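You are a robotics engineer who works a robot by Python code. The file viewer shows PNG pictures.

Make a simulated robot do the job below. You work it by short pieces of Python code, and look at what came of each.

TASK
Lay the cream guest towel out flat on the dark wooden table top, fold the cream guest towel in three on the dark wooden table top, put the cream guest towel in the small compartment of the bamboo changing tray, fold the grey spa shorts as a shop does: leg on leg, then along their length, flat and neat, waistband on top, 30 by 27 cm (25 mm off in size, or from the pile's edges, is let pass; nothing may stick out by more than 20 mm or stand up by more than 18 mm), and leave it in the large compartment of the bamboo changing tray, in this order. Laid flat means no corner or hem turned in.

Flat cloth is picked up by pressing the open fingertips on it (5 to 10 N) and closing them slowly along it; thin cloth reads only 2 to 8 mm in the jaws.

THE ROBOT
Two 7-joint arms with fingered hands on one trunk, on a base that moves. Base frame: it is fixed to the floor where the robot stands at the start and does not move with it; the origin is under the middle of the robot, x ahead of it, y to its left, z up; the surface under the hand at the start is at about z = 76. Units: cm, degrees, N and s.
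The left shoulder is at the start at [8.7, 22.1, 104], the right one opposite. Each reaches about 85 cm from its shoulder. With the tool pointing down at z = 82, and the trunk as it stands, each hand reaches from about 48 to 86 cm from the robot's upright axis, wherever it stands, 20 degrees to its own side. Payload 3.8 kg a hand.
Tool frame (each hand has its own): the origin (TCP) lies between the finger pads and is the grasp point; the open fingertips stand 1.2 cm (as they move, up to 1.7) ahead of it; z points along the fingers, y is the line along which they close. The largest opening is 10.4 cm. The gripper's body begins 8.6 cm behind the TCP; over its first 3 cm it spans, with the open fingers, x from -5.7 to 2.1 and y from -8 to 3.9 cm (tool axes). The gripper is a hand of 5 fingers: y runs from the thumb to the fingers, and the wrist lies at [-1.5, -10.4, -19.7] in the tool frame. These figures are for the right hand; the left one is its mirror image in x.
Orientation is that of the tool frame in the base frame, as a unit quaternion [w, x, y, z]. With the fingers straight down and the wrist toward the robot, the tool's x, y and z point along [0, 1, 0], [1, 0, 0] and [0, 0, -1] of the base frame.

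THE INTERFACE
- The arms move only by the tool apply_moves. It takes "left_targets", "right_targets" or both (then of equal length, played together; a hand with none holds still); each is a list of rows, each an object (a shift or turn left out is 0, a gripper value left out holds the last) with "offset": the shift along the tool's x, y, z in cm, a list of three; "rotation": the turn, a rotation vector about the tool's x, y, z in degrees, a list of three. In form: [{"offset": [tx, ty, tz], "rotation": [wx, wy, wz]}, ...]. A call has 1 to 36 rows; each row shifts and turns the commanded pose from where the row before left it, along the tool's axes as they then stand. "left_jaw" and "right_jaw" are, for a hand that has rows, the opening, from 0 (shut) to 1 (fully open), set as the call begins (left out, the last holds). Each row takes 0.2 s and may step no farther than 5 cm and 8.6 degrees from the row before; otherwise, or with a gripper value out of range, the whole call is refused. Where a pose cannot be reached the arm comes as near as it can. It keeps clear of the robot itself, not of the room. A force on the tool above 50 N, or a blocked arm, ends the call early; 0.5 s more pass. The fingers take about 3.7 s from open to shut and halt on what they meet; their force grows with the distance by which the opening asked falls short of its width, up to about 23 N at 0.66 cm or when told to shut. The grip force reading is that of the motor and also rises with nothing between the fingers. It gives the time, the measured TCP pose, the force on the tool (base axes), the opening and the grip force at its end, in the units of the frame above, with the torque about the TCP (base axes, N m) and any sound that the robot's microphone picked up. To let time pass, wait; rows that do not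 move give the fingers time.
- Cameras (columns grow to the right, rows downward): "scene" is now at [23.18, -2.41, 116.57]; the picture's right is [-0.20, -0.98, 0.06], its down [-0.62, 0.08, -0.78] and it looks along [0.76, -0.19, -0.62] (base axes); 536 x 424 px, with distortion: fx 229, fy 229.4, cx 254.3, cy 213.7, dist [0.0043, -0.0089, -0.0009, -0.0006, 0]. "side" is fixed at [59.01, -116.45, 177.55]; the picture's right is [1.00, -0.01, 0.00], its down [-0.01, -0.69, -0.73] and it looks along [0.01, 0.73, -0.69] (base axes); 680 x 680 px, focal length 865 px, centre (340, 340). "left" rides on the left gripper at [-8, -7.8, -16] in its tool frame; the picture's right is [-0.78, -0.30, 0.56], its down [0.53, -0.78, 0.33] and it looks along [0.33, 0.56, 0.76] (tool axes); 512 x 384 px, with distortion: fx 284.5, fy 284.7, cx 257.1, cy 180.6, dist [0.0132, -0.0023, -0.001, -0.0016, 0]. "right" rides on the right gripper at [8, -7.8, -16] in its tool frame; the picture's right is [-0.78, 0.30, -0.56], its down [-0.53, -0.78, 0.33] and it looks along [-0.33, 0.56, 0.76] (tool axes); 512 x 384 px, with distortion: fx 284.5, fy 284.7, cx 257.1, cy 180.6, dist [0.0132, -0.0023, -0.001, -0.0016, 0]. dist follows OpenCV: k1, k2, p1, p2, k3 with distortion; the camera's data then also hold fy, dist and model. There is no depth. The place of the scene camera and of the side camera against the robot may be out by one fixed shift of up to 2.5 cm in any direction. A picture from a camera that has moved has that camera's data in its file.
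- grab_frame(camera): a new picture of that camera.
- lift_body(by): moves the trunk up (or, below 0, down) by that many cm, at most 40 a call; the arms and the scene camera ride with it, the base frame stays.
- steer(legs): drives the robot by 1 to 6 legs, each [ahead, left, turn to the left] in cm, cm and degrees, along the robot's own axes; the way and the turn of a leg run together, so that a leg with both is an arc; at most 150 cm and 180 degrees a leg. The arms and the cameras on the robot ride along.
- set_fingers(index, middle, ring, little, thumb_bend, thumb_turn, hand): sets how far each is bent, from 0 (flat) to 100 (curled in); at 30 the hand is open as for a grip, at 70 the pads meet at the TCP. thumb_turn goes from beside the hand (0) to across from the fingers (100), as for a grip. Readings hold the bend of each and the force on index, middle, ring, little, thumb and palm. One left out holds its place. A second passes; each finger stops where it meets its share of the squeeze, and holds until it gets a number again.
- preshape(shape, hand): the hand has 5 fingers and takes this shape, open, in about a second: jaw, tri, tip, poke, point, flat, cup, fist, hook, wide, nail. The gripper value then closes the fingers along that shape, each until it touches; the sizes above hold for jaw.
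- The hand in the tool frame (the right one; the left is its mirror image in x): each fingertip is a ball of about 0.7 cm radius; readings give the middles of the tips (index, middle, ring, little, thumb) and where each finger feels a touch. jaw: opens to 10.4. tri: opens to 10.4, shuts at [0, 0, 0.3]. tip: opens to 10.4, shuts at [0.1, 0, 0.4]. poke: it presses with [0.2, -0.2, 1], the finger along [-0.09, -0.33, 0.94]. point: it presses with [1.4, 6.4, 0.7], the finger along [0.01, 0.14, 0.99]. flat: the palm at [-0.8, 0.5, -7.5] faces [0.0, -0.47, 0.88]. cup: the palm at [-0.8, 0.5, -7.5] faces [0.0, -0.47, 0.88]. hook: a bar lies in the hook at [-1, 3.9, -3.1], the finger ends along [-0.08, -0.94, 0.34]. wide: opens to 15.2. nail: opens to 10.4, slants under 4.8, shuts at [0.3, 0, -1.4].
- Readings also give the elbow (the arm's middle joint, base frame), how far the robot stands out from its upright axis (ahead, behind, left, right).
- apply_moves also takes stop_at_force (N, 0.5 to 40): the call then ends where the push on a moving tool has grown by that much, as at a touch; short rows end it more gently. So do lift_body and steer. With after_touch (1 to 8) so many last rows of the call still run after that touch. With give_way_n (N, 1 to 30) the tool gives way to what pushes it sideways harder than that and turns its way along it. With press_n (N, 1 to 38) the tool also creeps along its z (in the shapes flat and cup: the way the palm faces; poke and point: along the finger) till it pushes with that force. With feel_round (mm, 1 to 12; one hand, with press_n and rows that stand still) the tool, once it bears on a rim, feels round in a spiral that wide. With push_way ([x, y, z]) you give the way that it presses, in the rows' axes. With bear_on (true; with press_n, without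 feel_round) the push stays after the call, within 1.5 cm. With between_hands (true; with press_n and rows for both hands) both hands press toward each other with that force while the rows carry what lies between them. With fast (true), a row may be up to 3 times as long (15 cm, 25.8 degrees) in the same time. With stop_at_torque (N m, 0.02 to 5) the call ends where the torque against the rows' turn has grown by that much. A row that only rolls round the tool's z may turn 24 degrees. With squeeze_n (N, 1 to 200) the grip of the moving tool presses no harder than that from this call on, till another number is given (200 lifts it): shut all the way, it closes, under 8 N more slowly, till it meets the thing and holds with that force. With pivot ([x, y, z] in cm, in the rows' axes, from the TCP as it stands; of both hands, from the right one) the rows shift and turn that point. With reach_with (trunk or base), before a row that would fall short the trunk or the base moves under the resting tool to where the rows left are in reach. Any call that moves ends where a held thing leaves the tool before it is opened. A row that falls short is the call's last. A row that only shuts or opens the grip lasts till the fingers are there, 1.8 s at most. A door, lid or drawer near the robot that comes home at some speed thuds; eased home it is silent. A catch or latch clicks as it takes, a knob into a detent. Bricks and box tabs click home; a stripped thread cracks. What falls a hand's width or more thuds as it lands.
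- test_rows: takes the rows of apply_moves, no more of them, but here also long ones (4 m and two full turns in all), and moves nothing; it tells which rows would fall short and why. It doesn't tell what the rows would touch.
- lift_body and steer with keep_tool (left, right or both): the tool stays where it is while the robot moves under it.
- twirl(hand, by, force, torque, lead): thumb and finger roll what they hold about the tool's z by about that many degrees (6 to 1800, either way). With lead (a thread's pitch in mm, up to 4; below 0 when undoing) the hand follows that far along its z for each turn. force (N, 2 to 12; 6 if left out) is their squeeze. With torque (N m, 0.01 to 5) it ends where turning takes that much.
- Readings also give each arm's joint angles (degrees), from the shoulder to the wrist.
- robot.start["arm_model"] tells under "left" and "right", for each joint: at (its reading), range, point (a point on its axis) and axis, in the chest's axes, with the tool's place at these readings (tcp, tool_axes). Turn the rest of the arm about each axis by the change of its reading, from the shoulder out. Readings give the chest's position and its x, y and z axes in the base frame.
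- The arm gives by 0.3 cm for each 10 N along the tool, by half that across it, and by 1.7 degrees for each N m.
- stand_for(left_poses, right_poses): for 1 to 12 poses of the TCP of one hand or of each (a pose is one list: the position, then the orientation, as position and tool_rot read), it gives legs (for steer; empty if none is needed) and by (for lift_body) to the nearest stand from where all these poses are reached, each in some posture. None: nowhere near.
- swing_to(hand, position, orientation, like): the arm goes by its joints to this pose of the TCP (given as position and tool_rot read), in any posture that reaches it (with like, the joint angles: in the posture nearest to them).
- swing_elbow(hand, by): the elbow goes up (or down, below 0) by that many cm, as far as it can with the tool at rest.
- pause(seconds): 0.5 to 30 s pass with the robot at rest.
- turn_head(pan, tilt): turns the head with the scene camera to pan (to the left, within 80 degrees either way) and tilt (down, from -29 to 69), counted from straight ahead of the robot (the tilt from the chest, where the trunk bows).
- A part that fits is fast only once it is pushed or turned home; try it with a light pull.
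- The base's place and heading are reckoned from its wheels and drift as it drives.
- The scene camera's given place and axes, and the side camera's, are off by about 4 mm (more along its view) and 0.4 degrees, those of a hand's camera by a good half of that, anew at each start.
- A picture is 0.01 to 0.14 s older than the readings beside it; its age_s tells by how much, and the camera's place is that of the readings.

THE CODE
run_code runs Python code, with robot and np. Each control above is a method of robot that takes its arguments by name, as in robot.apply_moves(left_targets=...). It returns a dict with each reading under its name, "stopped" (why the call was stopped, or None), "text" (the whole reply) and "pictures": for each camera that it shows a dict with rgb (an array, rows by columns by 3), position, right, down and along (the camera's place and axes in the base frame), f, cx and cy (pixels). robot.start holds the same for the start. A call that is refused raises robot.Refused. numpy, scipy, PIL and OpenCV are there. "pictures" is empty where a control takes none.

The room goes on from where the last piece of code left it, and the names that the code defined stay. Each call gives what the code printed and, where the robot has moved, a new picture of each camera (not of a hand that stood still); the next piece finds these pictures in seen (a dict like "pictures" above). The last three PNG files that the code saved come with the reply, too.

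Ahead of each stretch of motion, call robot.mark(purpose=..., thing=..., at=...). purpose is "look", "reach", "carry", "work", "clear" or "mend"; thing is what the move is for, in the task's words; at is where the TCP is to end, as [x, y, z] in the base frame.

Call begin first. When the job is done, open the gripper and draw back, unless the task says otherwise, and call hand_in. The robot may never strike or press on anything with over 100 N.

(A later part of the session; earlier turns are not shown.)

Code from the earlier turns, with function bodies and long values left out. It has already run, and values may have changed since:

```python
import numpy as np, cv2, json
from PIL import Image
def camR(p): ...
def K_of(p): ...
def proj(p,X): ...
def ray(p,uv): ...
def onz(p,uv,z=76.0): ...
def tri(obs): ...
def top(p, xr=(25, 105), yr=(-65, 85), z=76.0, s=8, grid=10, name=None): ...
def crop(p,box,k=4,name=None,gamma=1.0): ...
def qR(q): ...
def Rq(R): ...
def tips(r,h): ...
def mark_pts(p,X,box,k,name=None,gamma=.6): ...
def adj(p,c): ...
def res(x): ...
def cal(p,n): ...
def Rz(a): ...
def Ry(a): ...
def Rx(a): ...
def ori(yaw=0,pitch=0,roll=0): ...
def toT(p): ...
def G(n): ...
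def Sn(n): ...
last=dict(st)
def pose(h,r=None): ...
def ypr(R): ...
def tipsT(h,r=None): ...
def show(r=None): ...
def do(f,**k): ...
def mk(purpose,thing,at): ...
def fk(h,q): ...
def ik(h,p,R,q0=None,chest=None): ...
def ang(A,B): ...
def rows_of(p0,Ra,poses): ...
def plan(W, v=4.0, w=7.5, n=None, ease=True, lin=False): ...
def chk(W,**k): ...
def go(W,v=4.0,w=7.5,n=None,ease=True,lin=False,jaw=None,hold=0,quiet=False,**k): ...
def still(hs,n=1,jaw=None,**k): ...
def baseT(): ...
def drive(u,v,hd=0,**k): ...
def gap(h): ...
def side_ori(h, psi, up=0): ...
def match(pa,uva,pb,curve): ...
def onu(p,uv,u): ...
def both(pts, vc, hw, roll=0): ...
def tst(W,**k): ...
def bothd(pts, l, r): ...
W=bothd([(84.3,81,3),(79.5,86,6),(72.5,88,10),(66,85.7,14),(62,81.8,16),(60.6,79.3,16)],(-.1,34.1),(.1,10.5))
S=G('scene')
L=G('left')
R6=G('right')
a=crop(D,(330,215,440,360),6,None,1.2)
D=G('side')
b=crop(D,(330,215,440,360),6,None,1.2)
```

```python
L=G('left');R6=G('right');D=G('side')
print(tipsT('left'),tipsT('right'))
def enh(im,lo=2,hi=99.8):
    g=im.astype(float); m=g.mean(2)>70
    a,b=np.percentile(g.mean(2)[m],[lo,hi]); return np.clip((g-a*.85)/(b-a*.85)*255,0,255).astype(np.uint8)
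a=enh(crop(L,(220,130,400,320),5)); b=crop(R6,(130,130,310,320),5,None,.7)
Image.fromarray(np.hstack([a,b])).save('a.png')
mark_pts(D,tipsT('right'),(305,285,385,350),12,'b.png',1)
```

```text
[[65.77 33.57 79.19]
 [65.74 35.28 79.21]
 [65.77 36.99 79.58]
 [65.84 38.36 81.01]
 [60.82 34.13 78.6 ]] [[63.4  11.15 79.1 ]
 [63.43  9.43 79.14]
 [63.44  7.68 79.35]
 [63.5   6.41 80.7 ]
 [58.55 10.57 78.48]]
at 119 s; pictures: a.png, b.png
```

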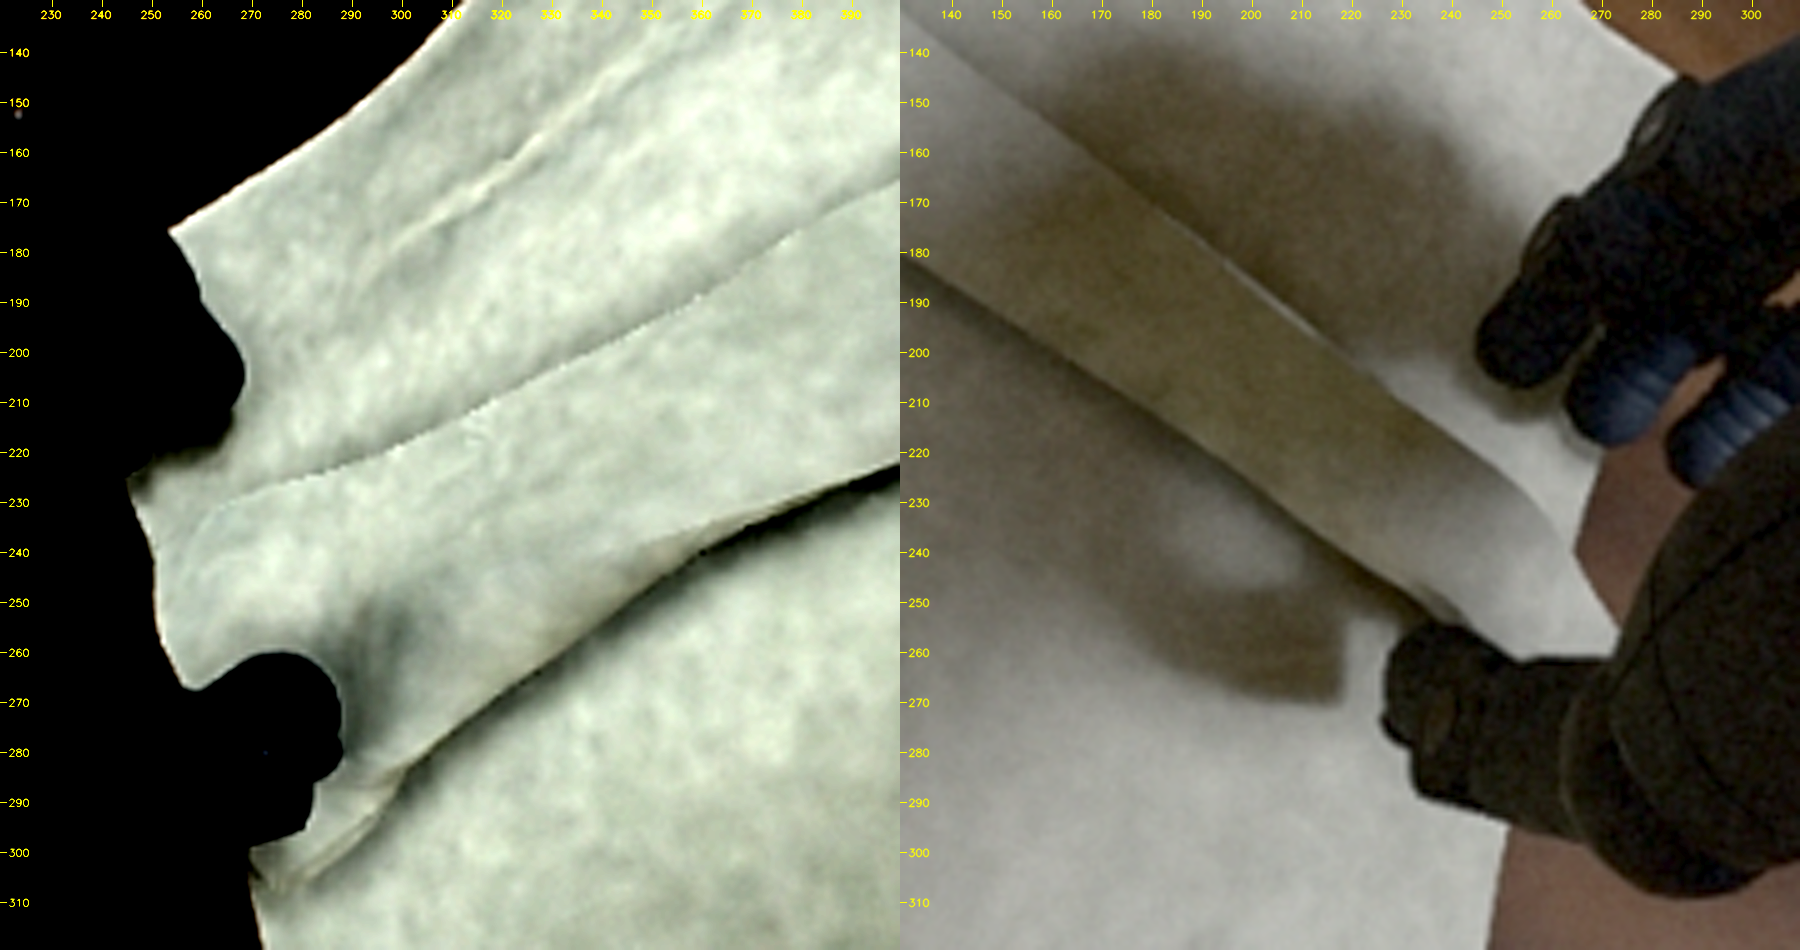

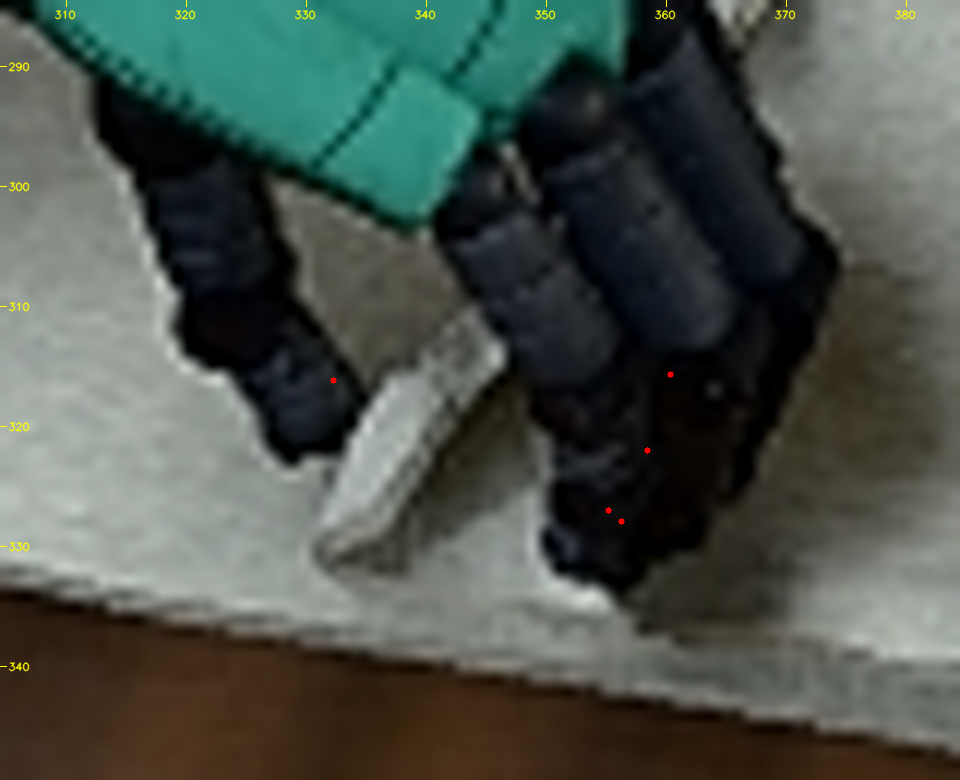

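```python
mk('mend','cream guest towel',[60.2,10.7,78.6])
go({'left':[([63.4,34.0,78.95],ori(0,-8))],'right':[([61.0,10.8,78.95],ori(0,-8))]},n=3,quiet=True)
go({'left':[([61.4,34.0,78.7],ori(0,-5))],'right':[([60.2,10.8,78.55],ori(0,-5))]},n=6,ease=False,hold=4,jaw={'left':0,'right':0})
print(gap('left'),gap('right'))
L=G('left');R6=G('right');D=G('side')
a=enh(crop(L,(220,130,400,320),4)); b=crop(R6,(130,130,310,320),4,None,.7)
Image.fromarray(np.hstack([a,b])).save('a.png'); crop(D,(320,215,440,360),6,'b.png',1.2)
```

```text
t 122.4 stopped None base [10.67, 21.93, -13.7] chest [  9.92  23.65 105.06]
  left [61.33 34.   78.65] ypr [ 0.01 -4.88 -0.09] F [0.05 0.22 0.6 ] open 0.0 grip 22.5 ff [0.0, 0.0, 0.0, 0.0, 0.0, 0.0] q [53.0, 24.0, -36.1, 110.0, 22.7, -98.8, 40.7]
  right [60.28 10.79 78.53] ypr [-0.07 -4.91  0.07] F [0.46 0.21 0.7 ] open 0.0 grip 23.0 ff [0.1, 0.0, 0.0, 0.0, 0.0, 0.0] q [47.4, 24.8, -29.9, 114.1, 21.3, -100.0, 36.6]
  err {'left': [-0.07, -0.0, -0.05], 'right': [0.08, -0.01, -0.02]}
[1.45 1.4  0.95] [0.54 0.67 0.59]
at 122 s; pictures: scene, right, left, side, a.png, b.png
```

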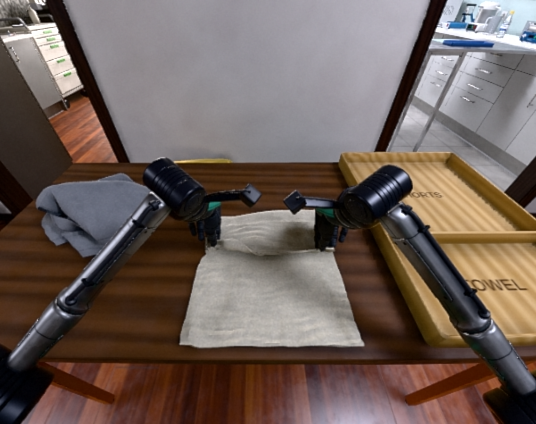

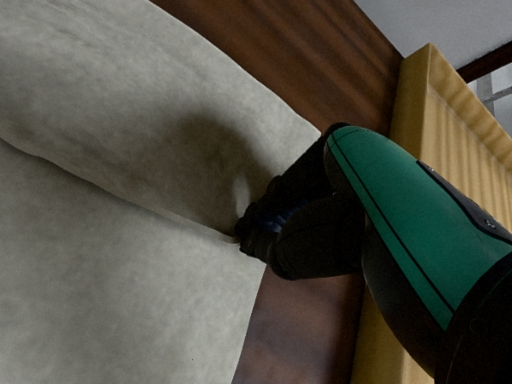

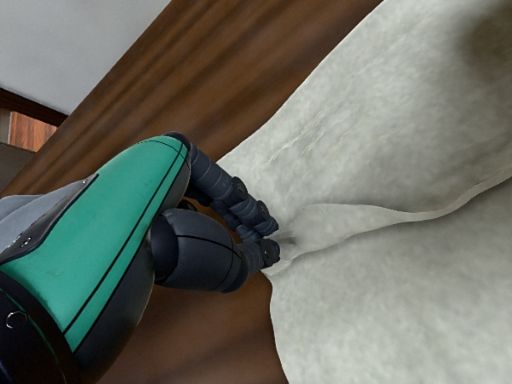

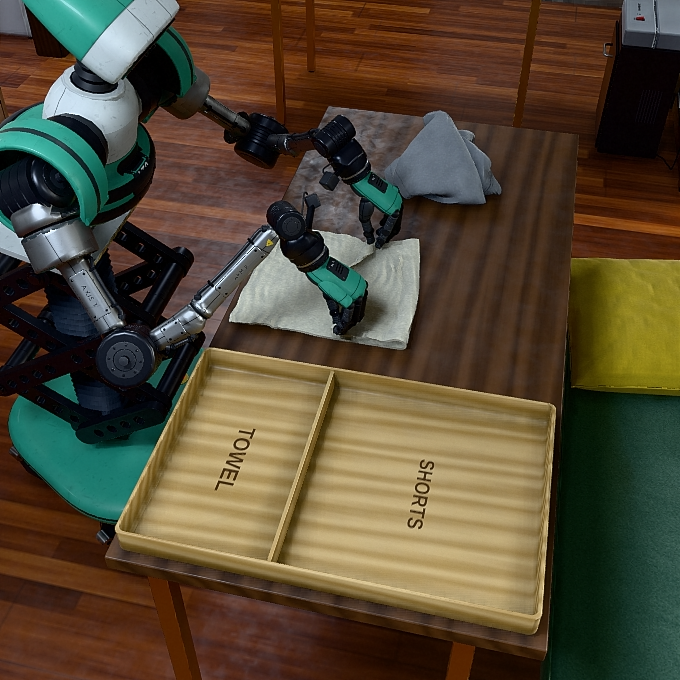

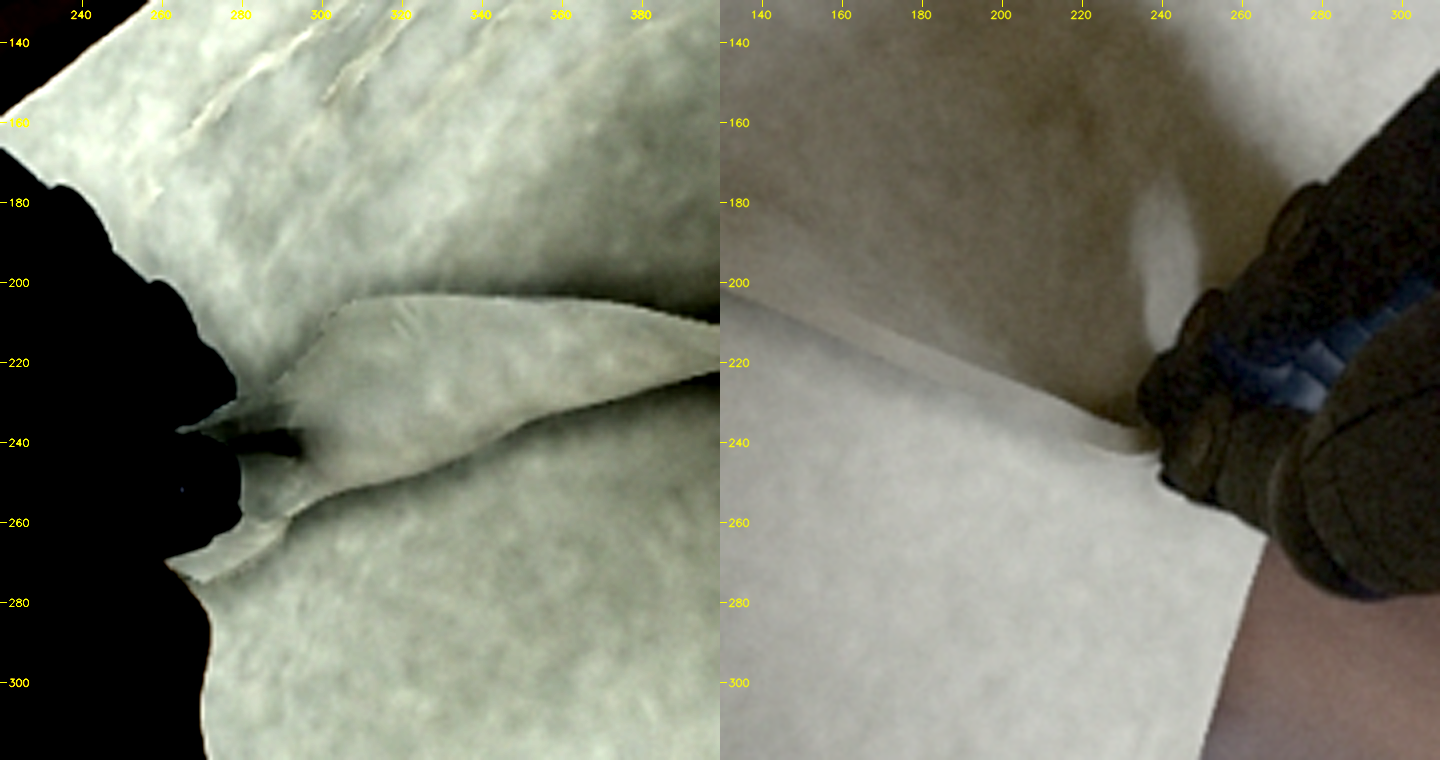

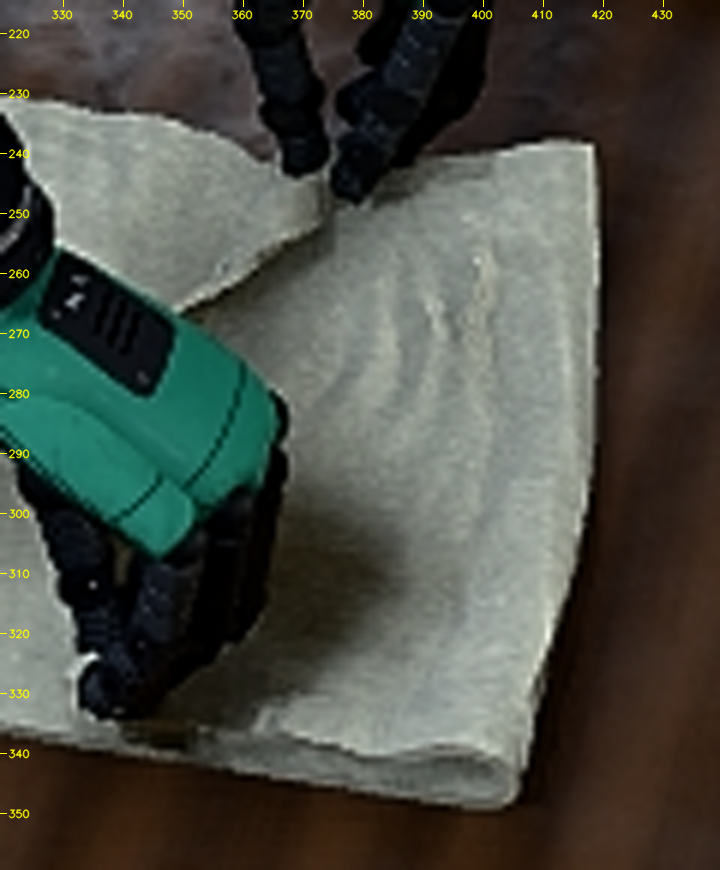

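```python
mk('mend','cream guest towel',[63,10.7,84])
go({'left':[([64,34.1,83.5],ori(0,5))],'right':[([62.5,10.7,83.5],ori(0,5))]},v=1.5)
print(gap('left'),gap('right'))
L=G('left');R6=G('right');D=G('side')
a=enh(crop(L,(220,130,420,384),4)); b=crop(R6,(110,130,310,384),4,None,.7)
Image.fromarray(np.hstack([a,b])).save('a.png'); crop(D,(320,195,440,360),6,'b.png',1.2)
```

```text
t 124.0 stopped None base [10.67, 21.93, -13.7] chest [  9.92  23.65 105.06]
  left [64.03 34.09 83.51] ypr [ 0.34  5.23 -0.05] F [ 0.19 -0.37  0.1 ] open 0.0 grip 22.8 ff [0.0, 0.0, 0.0, 0.1, 0.0, 0.0] q [56.7, 25.0, -36.5, 112.4, 19.0, -95.6, 41.6]
  right [62.49 10.71 83.57] ypr [ 0.41  5.   -0.16] F [-0.02  0.1   0.2 ] open 0.0 grip 22.8 ff [0.1, 0.1, 0.0, 0.0, 0.0, 0.0] q [50.3, 25.4, -29.2, 117.4, 18.1, -97.2, 36.2]
  err {'left': [0.03, -0.01, 0.01], 'right': [-0.01, 0.01, 0.07]}
[1.62 1.5  1.02] [0.48 0.68 0.61]
at 124 s; pictures: scene, right, left, side, a.png, b.png
```

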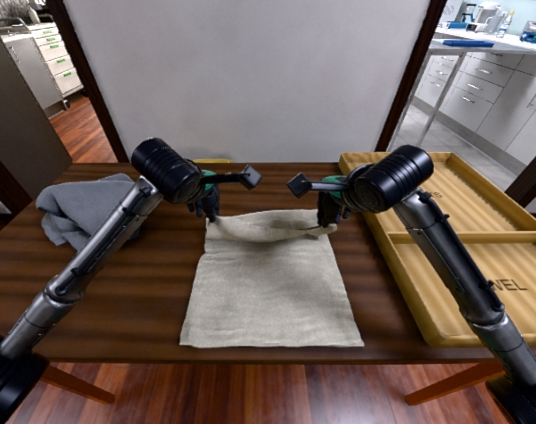

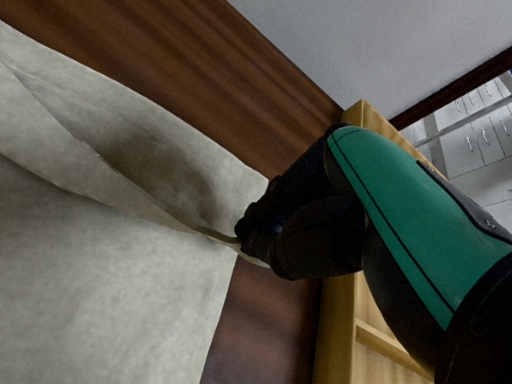

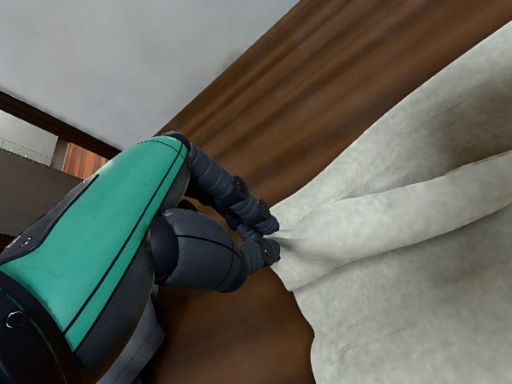

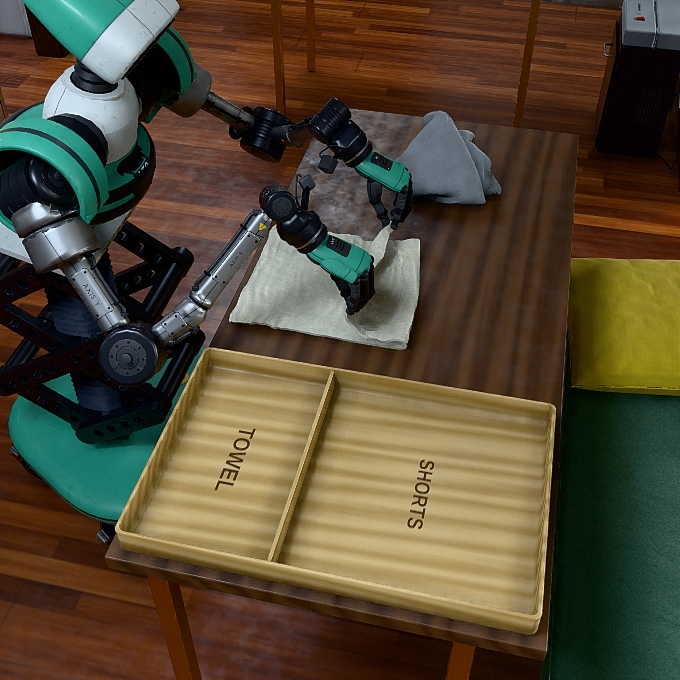

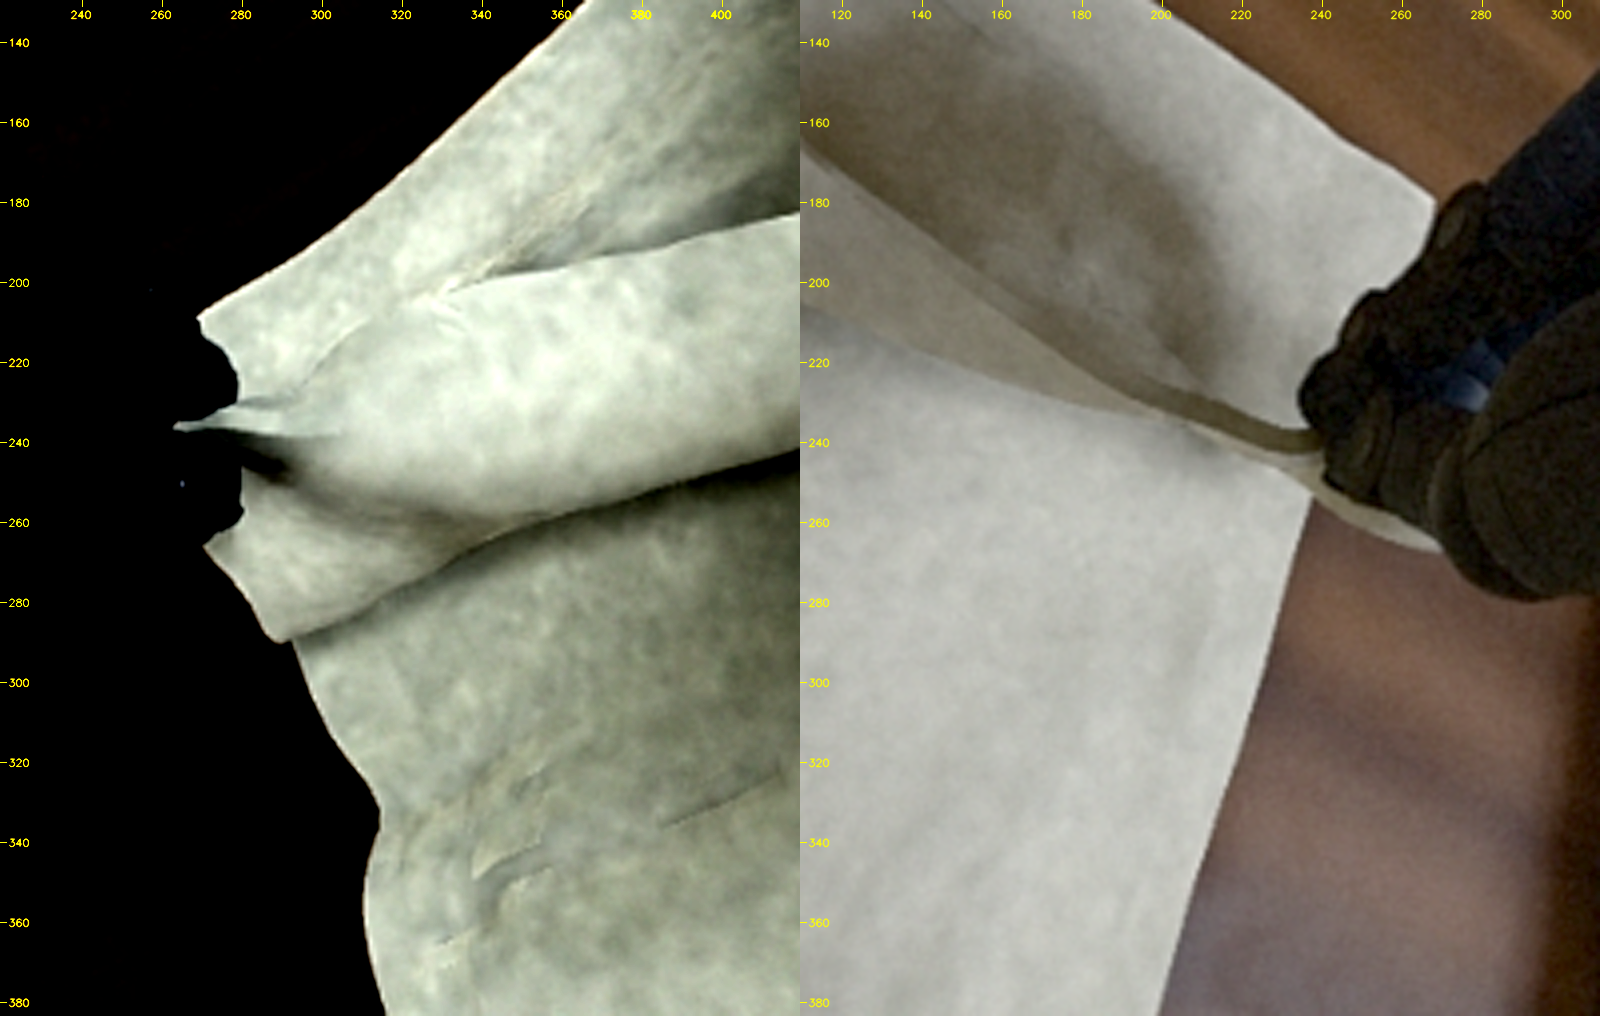

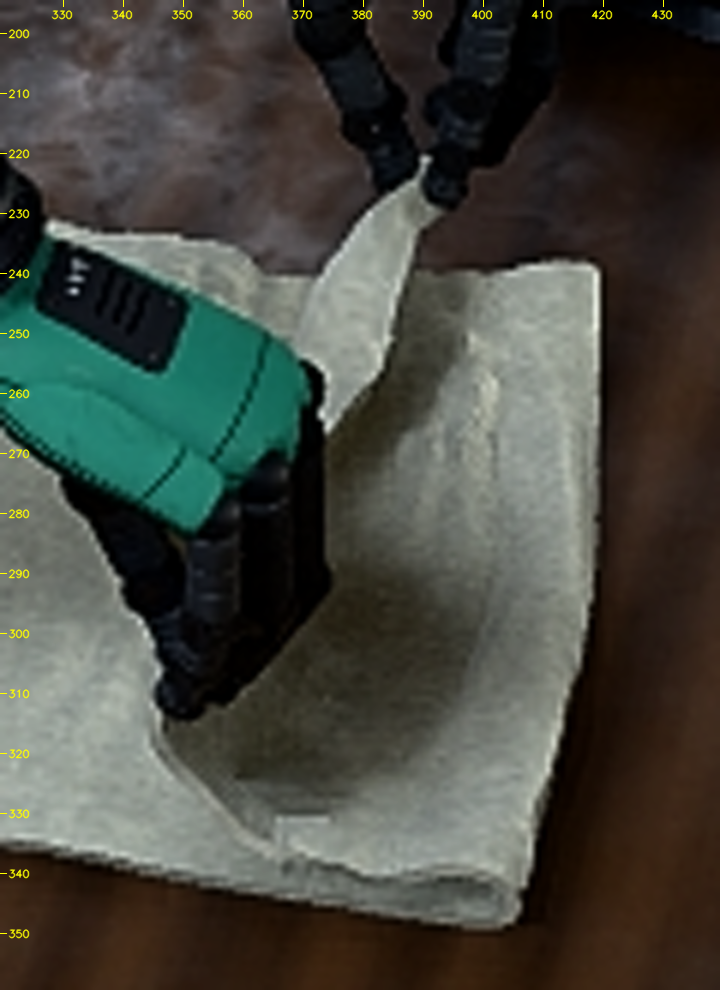

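```python
W={'left':[([70,34.5,88.5],ori(0,10)),([75,34.6,89],ori(0,15)),([69.5,34.6,88.3],ori(0,25)),([63.5,34.6,84.3],ori(0,35)),([60.3,34.6,80.6],ori(0,42)),([59.8,34.6,79.4],ori(0,42))],
   'right':[([68.5,10.5,89],ori(0,10)),([73.5,10.4,90],ori(0,15)),([68.3,10.4,89.0],ori(0,25)),([62.3,10.4,84.6],ori(0,35)),([59.2,10.4,80.6],ori(0,42)),([58.6,10.4,79.4],ori(0,42))]}
if tst(W,v=2.4):
    mk('mend','cream guest towel',[58.6,10.4,79.4])
    go(W,v=2.4); print(gap('left'),gap('right'))
L=G('left');R6=G('right');D=G('side');S=G('scene')
Image.fromarray(np.hstack([top(p,(35,85),(-2,48),77,12,5) for p in (D,S)])).save('a.png'); crop(D,(320,215,440,360),6,'b.png',1.2)
```

```text
16 every row is in reach
left 
t 127.7 stopped None base [10.67, 21.93, -13.7] chest [  9.93  23.65 105.04]
  left [59.77 34.62 79.47] ypr [-0.2  41.82  0.1 ] F [ 0.94 -3.06  0.2 ] open 0.0 grip 23.3 ff [0.0, 0.1, 0.1, 0.0, 0.1, 0.0] q [27.2, 39.4, -44.7, 130.1, -32.0, -63.5, 66.7]
  right [58.59 10.48 79.3 ] ypr [-0.14 42.14 -0.05] F [ 0.33 -0.54 -0.1 ] open 0.0 grip 22.8 ff [0.1, 0.0, 0.0, 0.0, 0.0, 0.0] q [16.5, 38.7, -35.1, 133.3, -32.9, -58.4, 62.8]
  err {'left': [-0.03, 0.02, 0.07], 'right': [-0.01, 0.08, -0.1]}
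[1.52 1.44 0.92] [0.48 0.78 0.61]
at 128 s; pictures: scene, right, left, side, a.png, b.png
```

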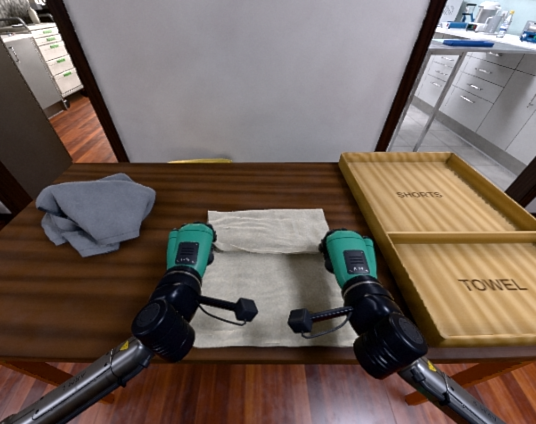

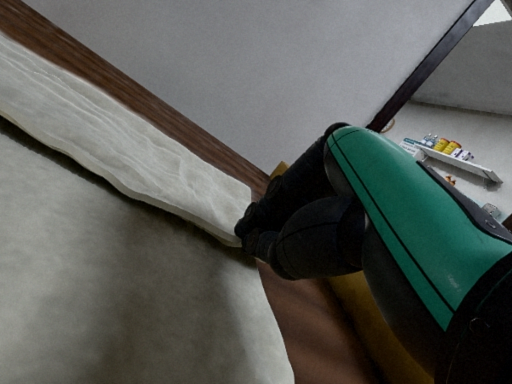

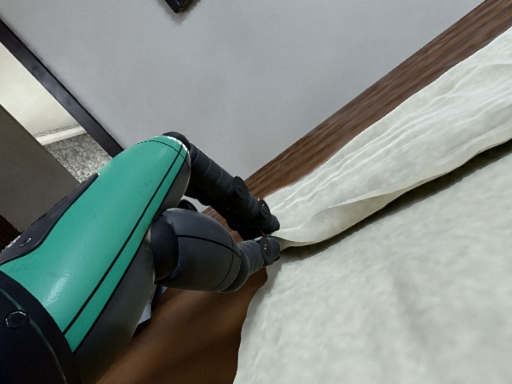

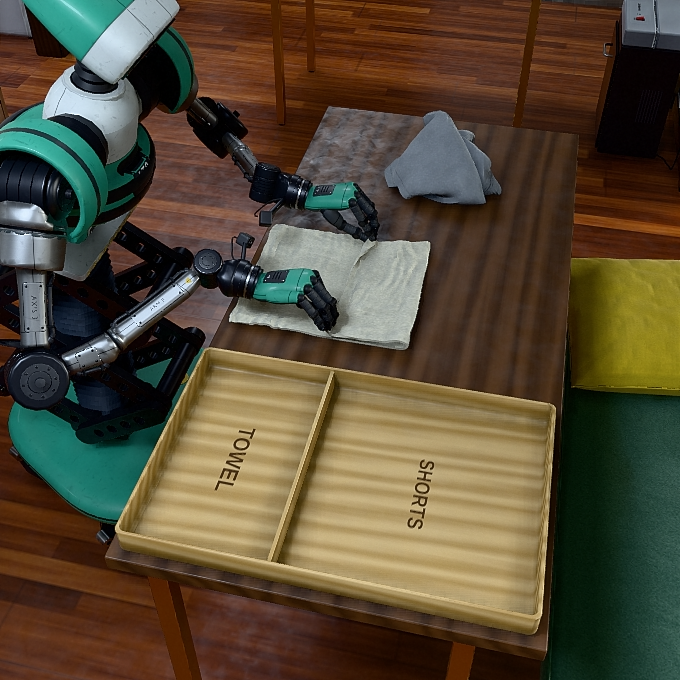

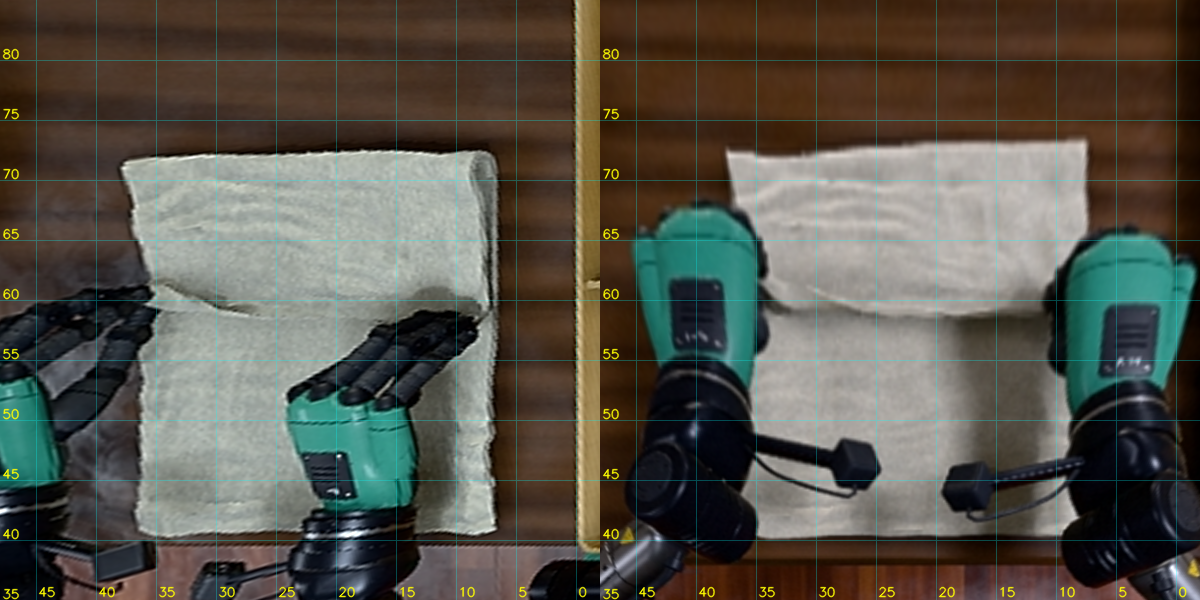

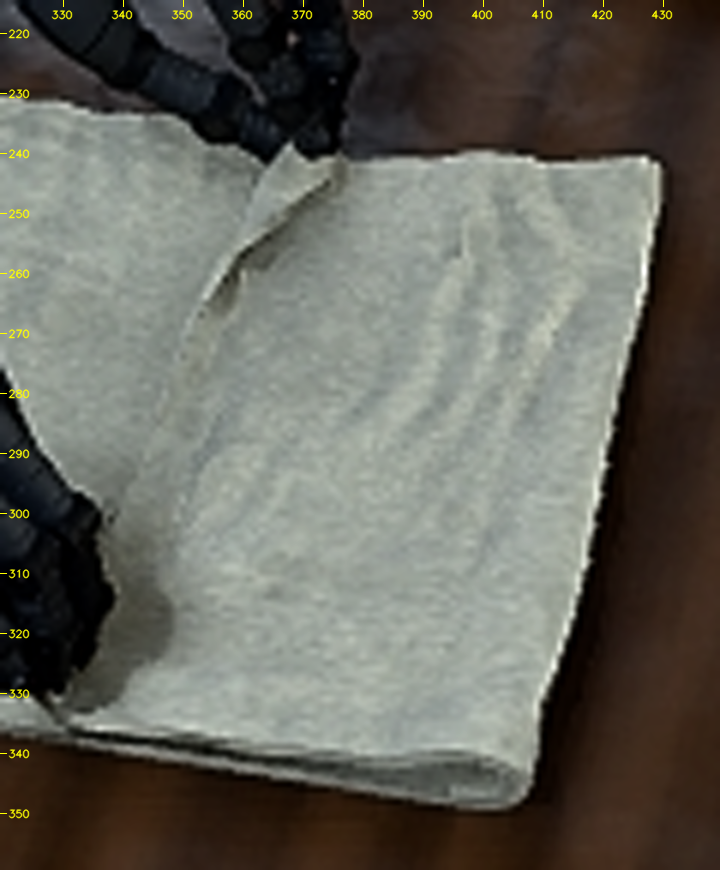

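```python
go({'left':[([58.8,34.7,79.5],ori(0,42))],'right':[([57.5,10.3,79.4],ori(0,42))]},n=2,quiet=True)
mk('clear','cream guest towel',[53,10.3,83])
go({'left':[([58.8,34.7,79.9],ori(0,42))],'right':[([57.5,10.3,79.8],ori(0,42))]},n=2,hold=2,jaw={'left':.2,'right':.2},quiet=True)
W={'left':[([56.5,34.8,79.9],ori(0,38)),([54,34.8,82],ori(0,30))],'right':[([55.5,10.3,79.8],ori(0,38)),([53.5,10.3,82],ori(0,30))]}
if tst(W,v=1.5): go(W,v=1.5)
L=G('left');R6=G('right');D=G('side');S=G('scene')
Image.fromarray(np.hstack([top(p,(35,85),(-2,48),77,12,5) for p in (D,S)])).save('a.png')
```

```text
6 right hand would fall short: row 5, 6 (row 5: joint 4 at its end (1 is at the shoulder); short by 0.6 cm and 1.0 degrees; the last pose is in reach with the trunk moved by 5.0 cm; with reach_with the robot looks for a place from which the rows are in reach)
left
at 130 s; pictures: scene, right, left, side, a.png
```

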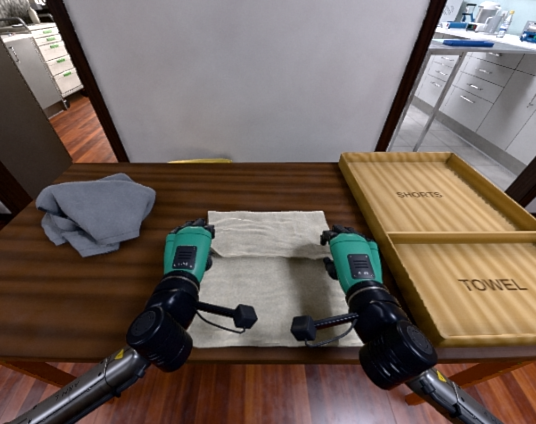

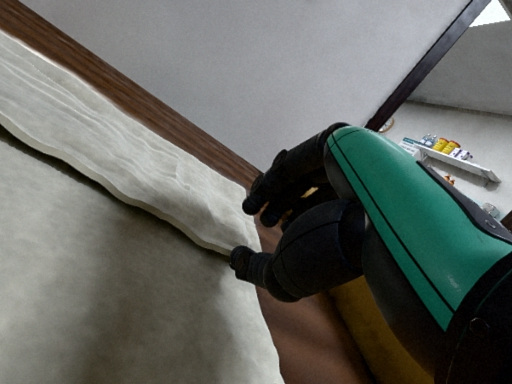

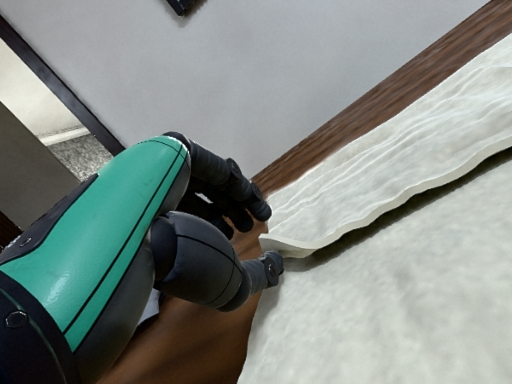

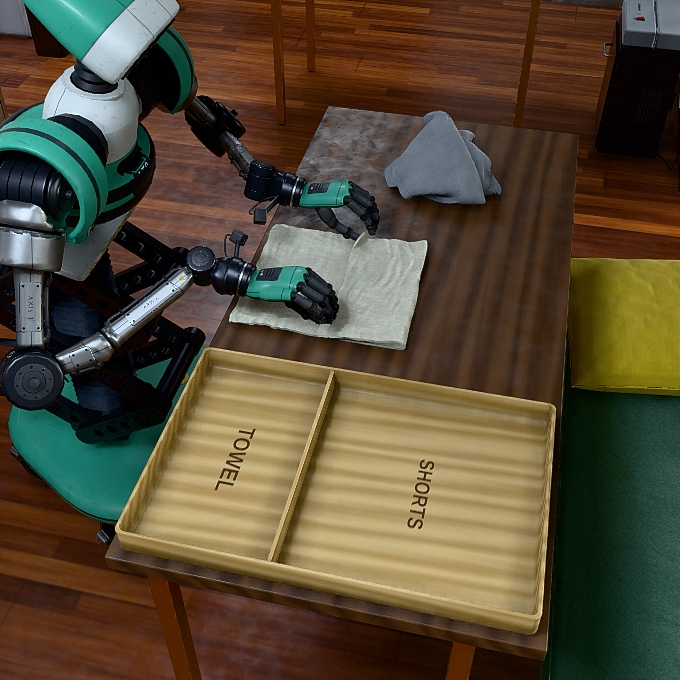

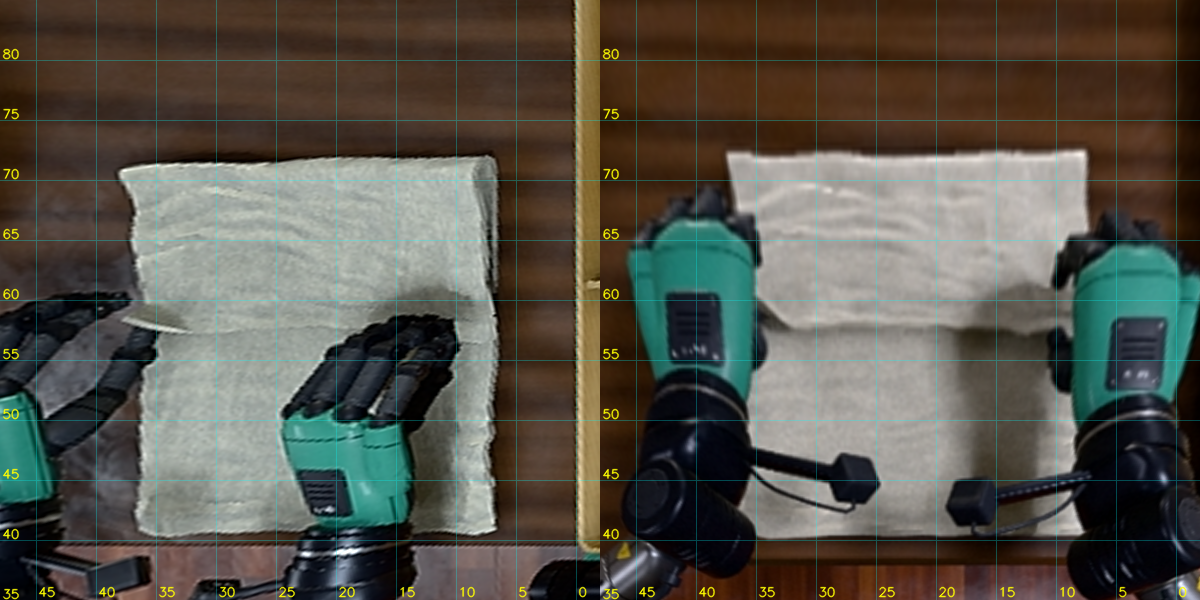

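```python
W={'left':[([57,34.8,79.7],ori(0,30)),([54.5,35,79.6],ori(0,15))],'right':[([56.2,10.1,79.8],ori(0,34)),([55.5,9.8,80.5],ori(0,20))]}
if tst(W,v=1.5):
    go(W,v=1.5,quiet=True)
    do(robot.lift_body,by=15); show()
L=G('left');R6=G('right');D=G('side');S=G('scene')
Image.fromarray(np.hstack([top(p,(35,85),(-2,48),77,12,5) for p in (D,S)])).save('a.png')
Image.fromarray(np.hstack([top(p,(35,85),(-2,48),77,12,5) for p in (L,R6)])).save('b.png')
```

```text
6 every row is in reach
left 
t 134.0 stopped None base [10.67, 21.93, -13.7] chest [  4.43  23.65 121.  ]
  left [54.52 35.05 94.43] ypr [ 0.06 14.97  0.05] F [ 0.43 -0.93  0.3 ] open 2.09 grip 0.1 ff [0.0, 0.0, 0.1, 0.0, 0.1, 0.0] q [19.0, 21.6, -28.5, 125.5, -2.1, -82.9, 35.4]
  right [55.53  9.78 95.36] ypr [ 0.11 19.81  0.2 ] F [ 0.26 -0.25 -0.1 ] open 2.15 grip 0.1 ff [0.0, 0.0, 0.0, 0.0, 0.0, 0.0] q [14.4, 22.3, -22.7, 127.4, -2.5, -76.4, 32.1]
at 134 s; pictures: scene, right, left, side, a.png, b.png
```

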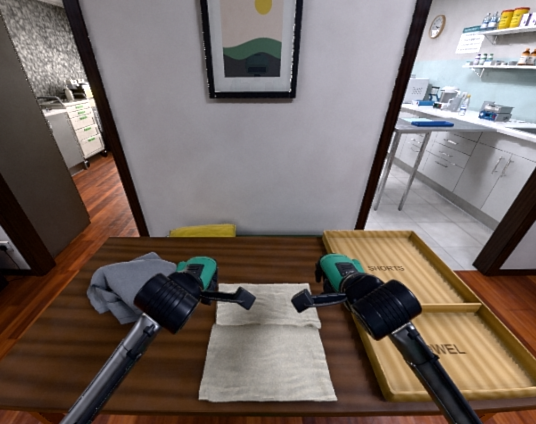

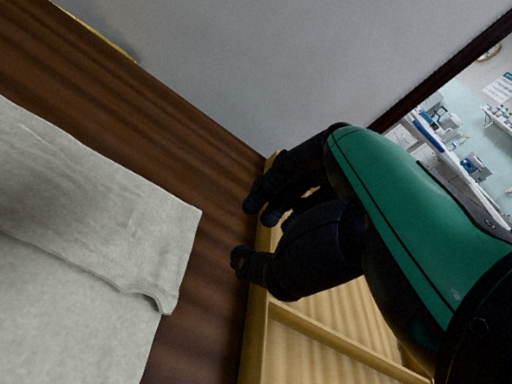

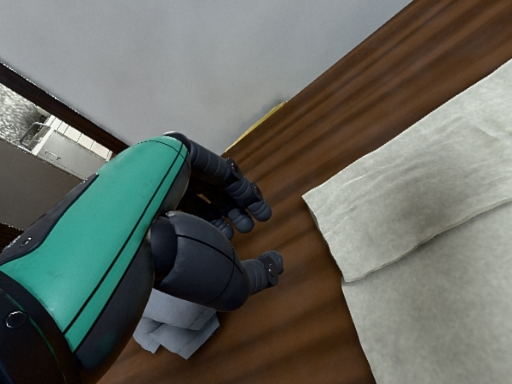

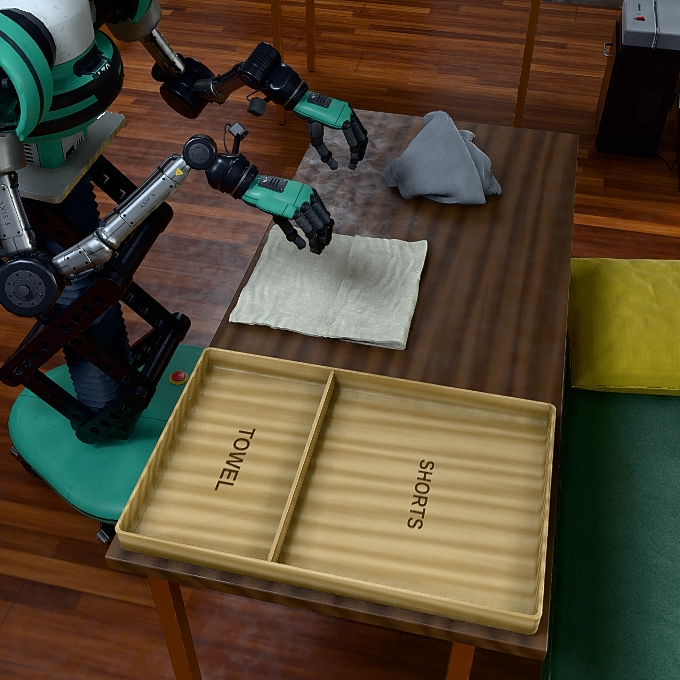

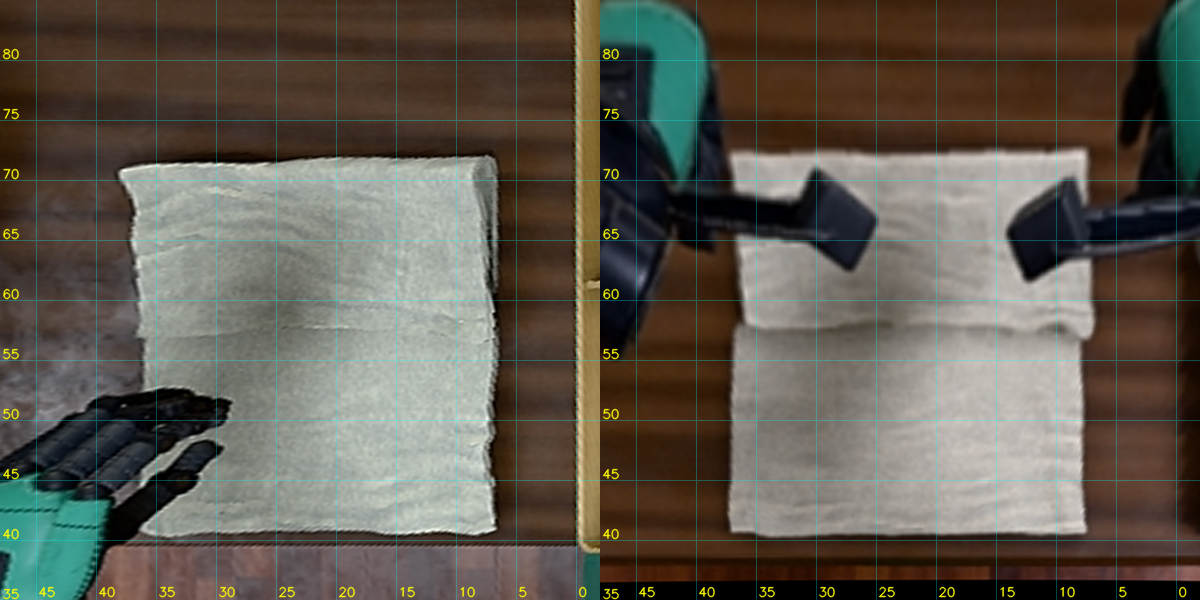

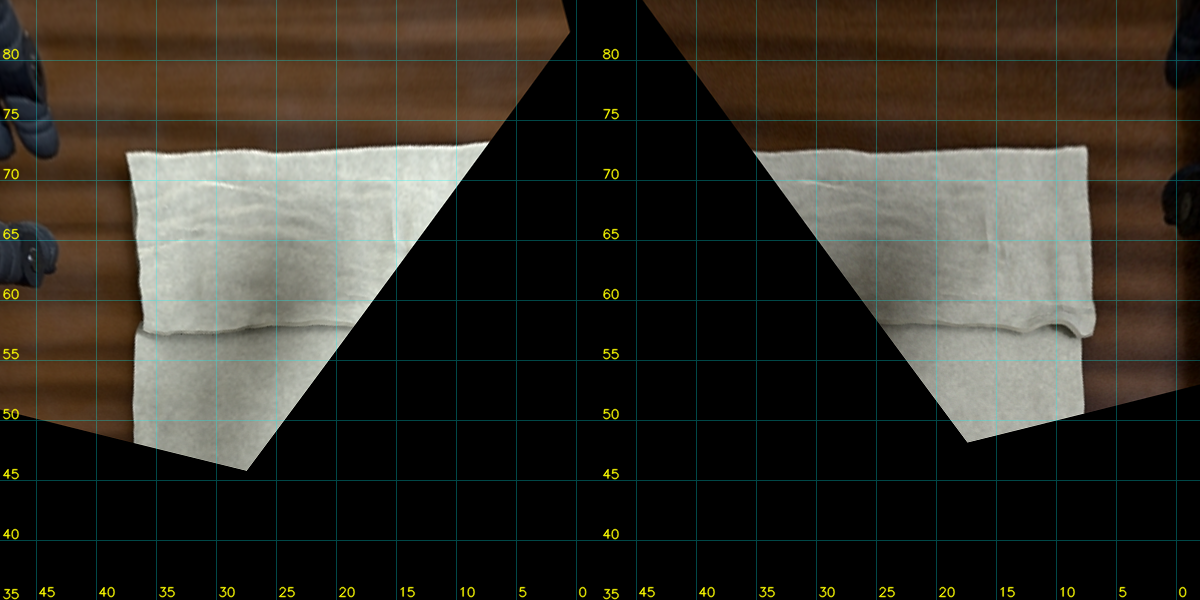

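```python
W=both([(44,85,35),(40.6,79,45),(37.5,75.5,45)],22.5,11.9,0)
tst(W)
print(last['stands out'])
```

```text
9 left hand would fall short: row 8, 9 (row 8: the arm would meet the robot's body; short by 1.6 cm and 0.0 degrees; the last pose is in reach with the trunk moved by -10.0 cm; with reach_with the robot looks for a place from which the rows are in reach)
right hand would fall short: row 8, 9 (row 8: the arm would meet the robot's body; short by 0.9 cm and 0.0 degrees; the last pose is in reach with the trunk moved by -5.0 cm; with reach_with the robot looks for a place from which the rows are in reach)
left 
[55.0, 36.0, 38.0, 39.0]
at 134 s; pictures: scene, side
```

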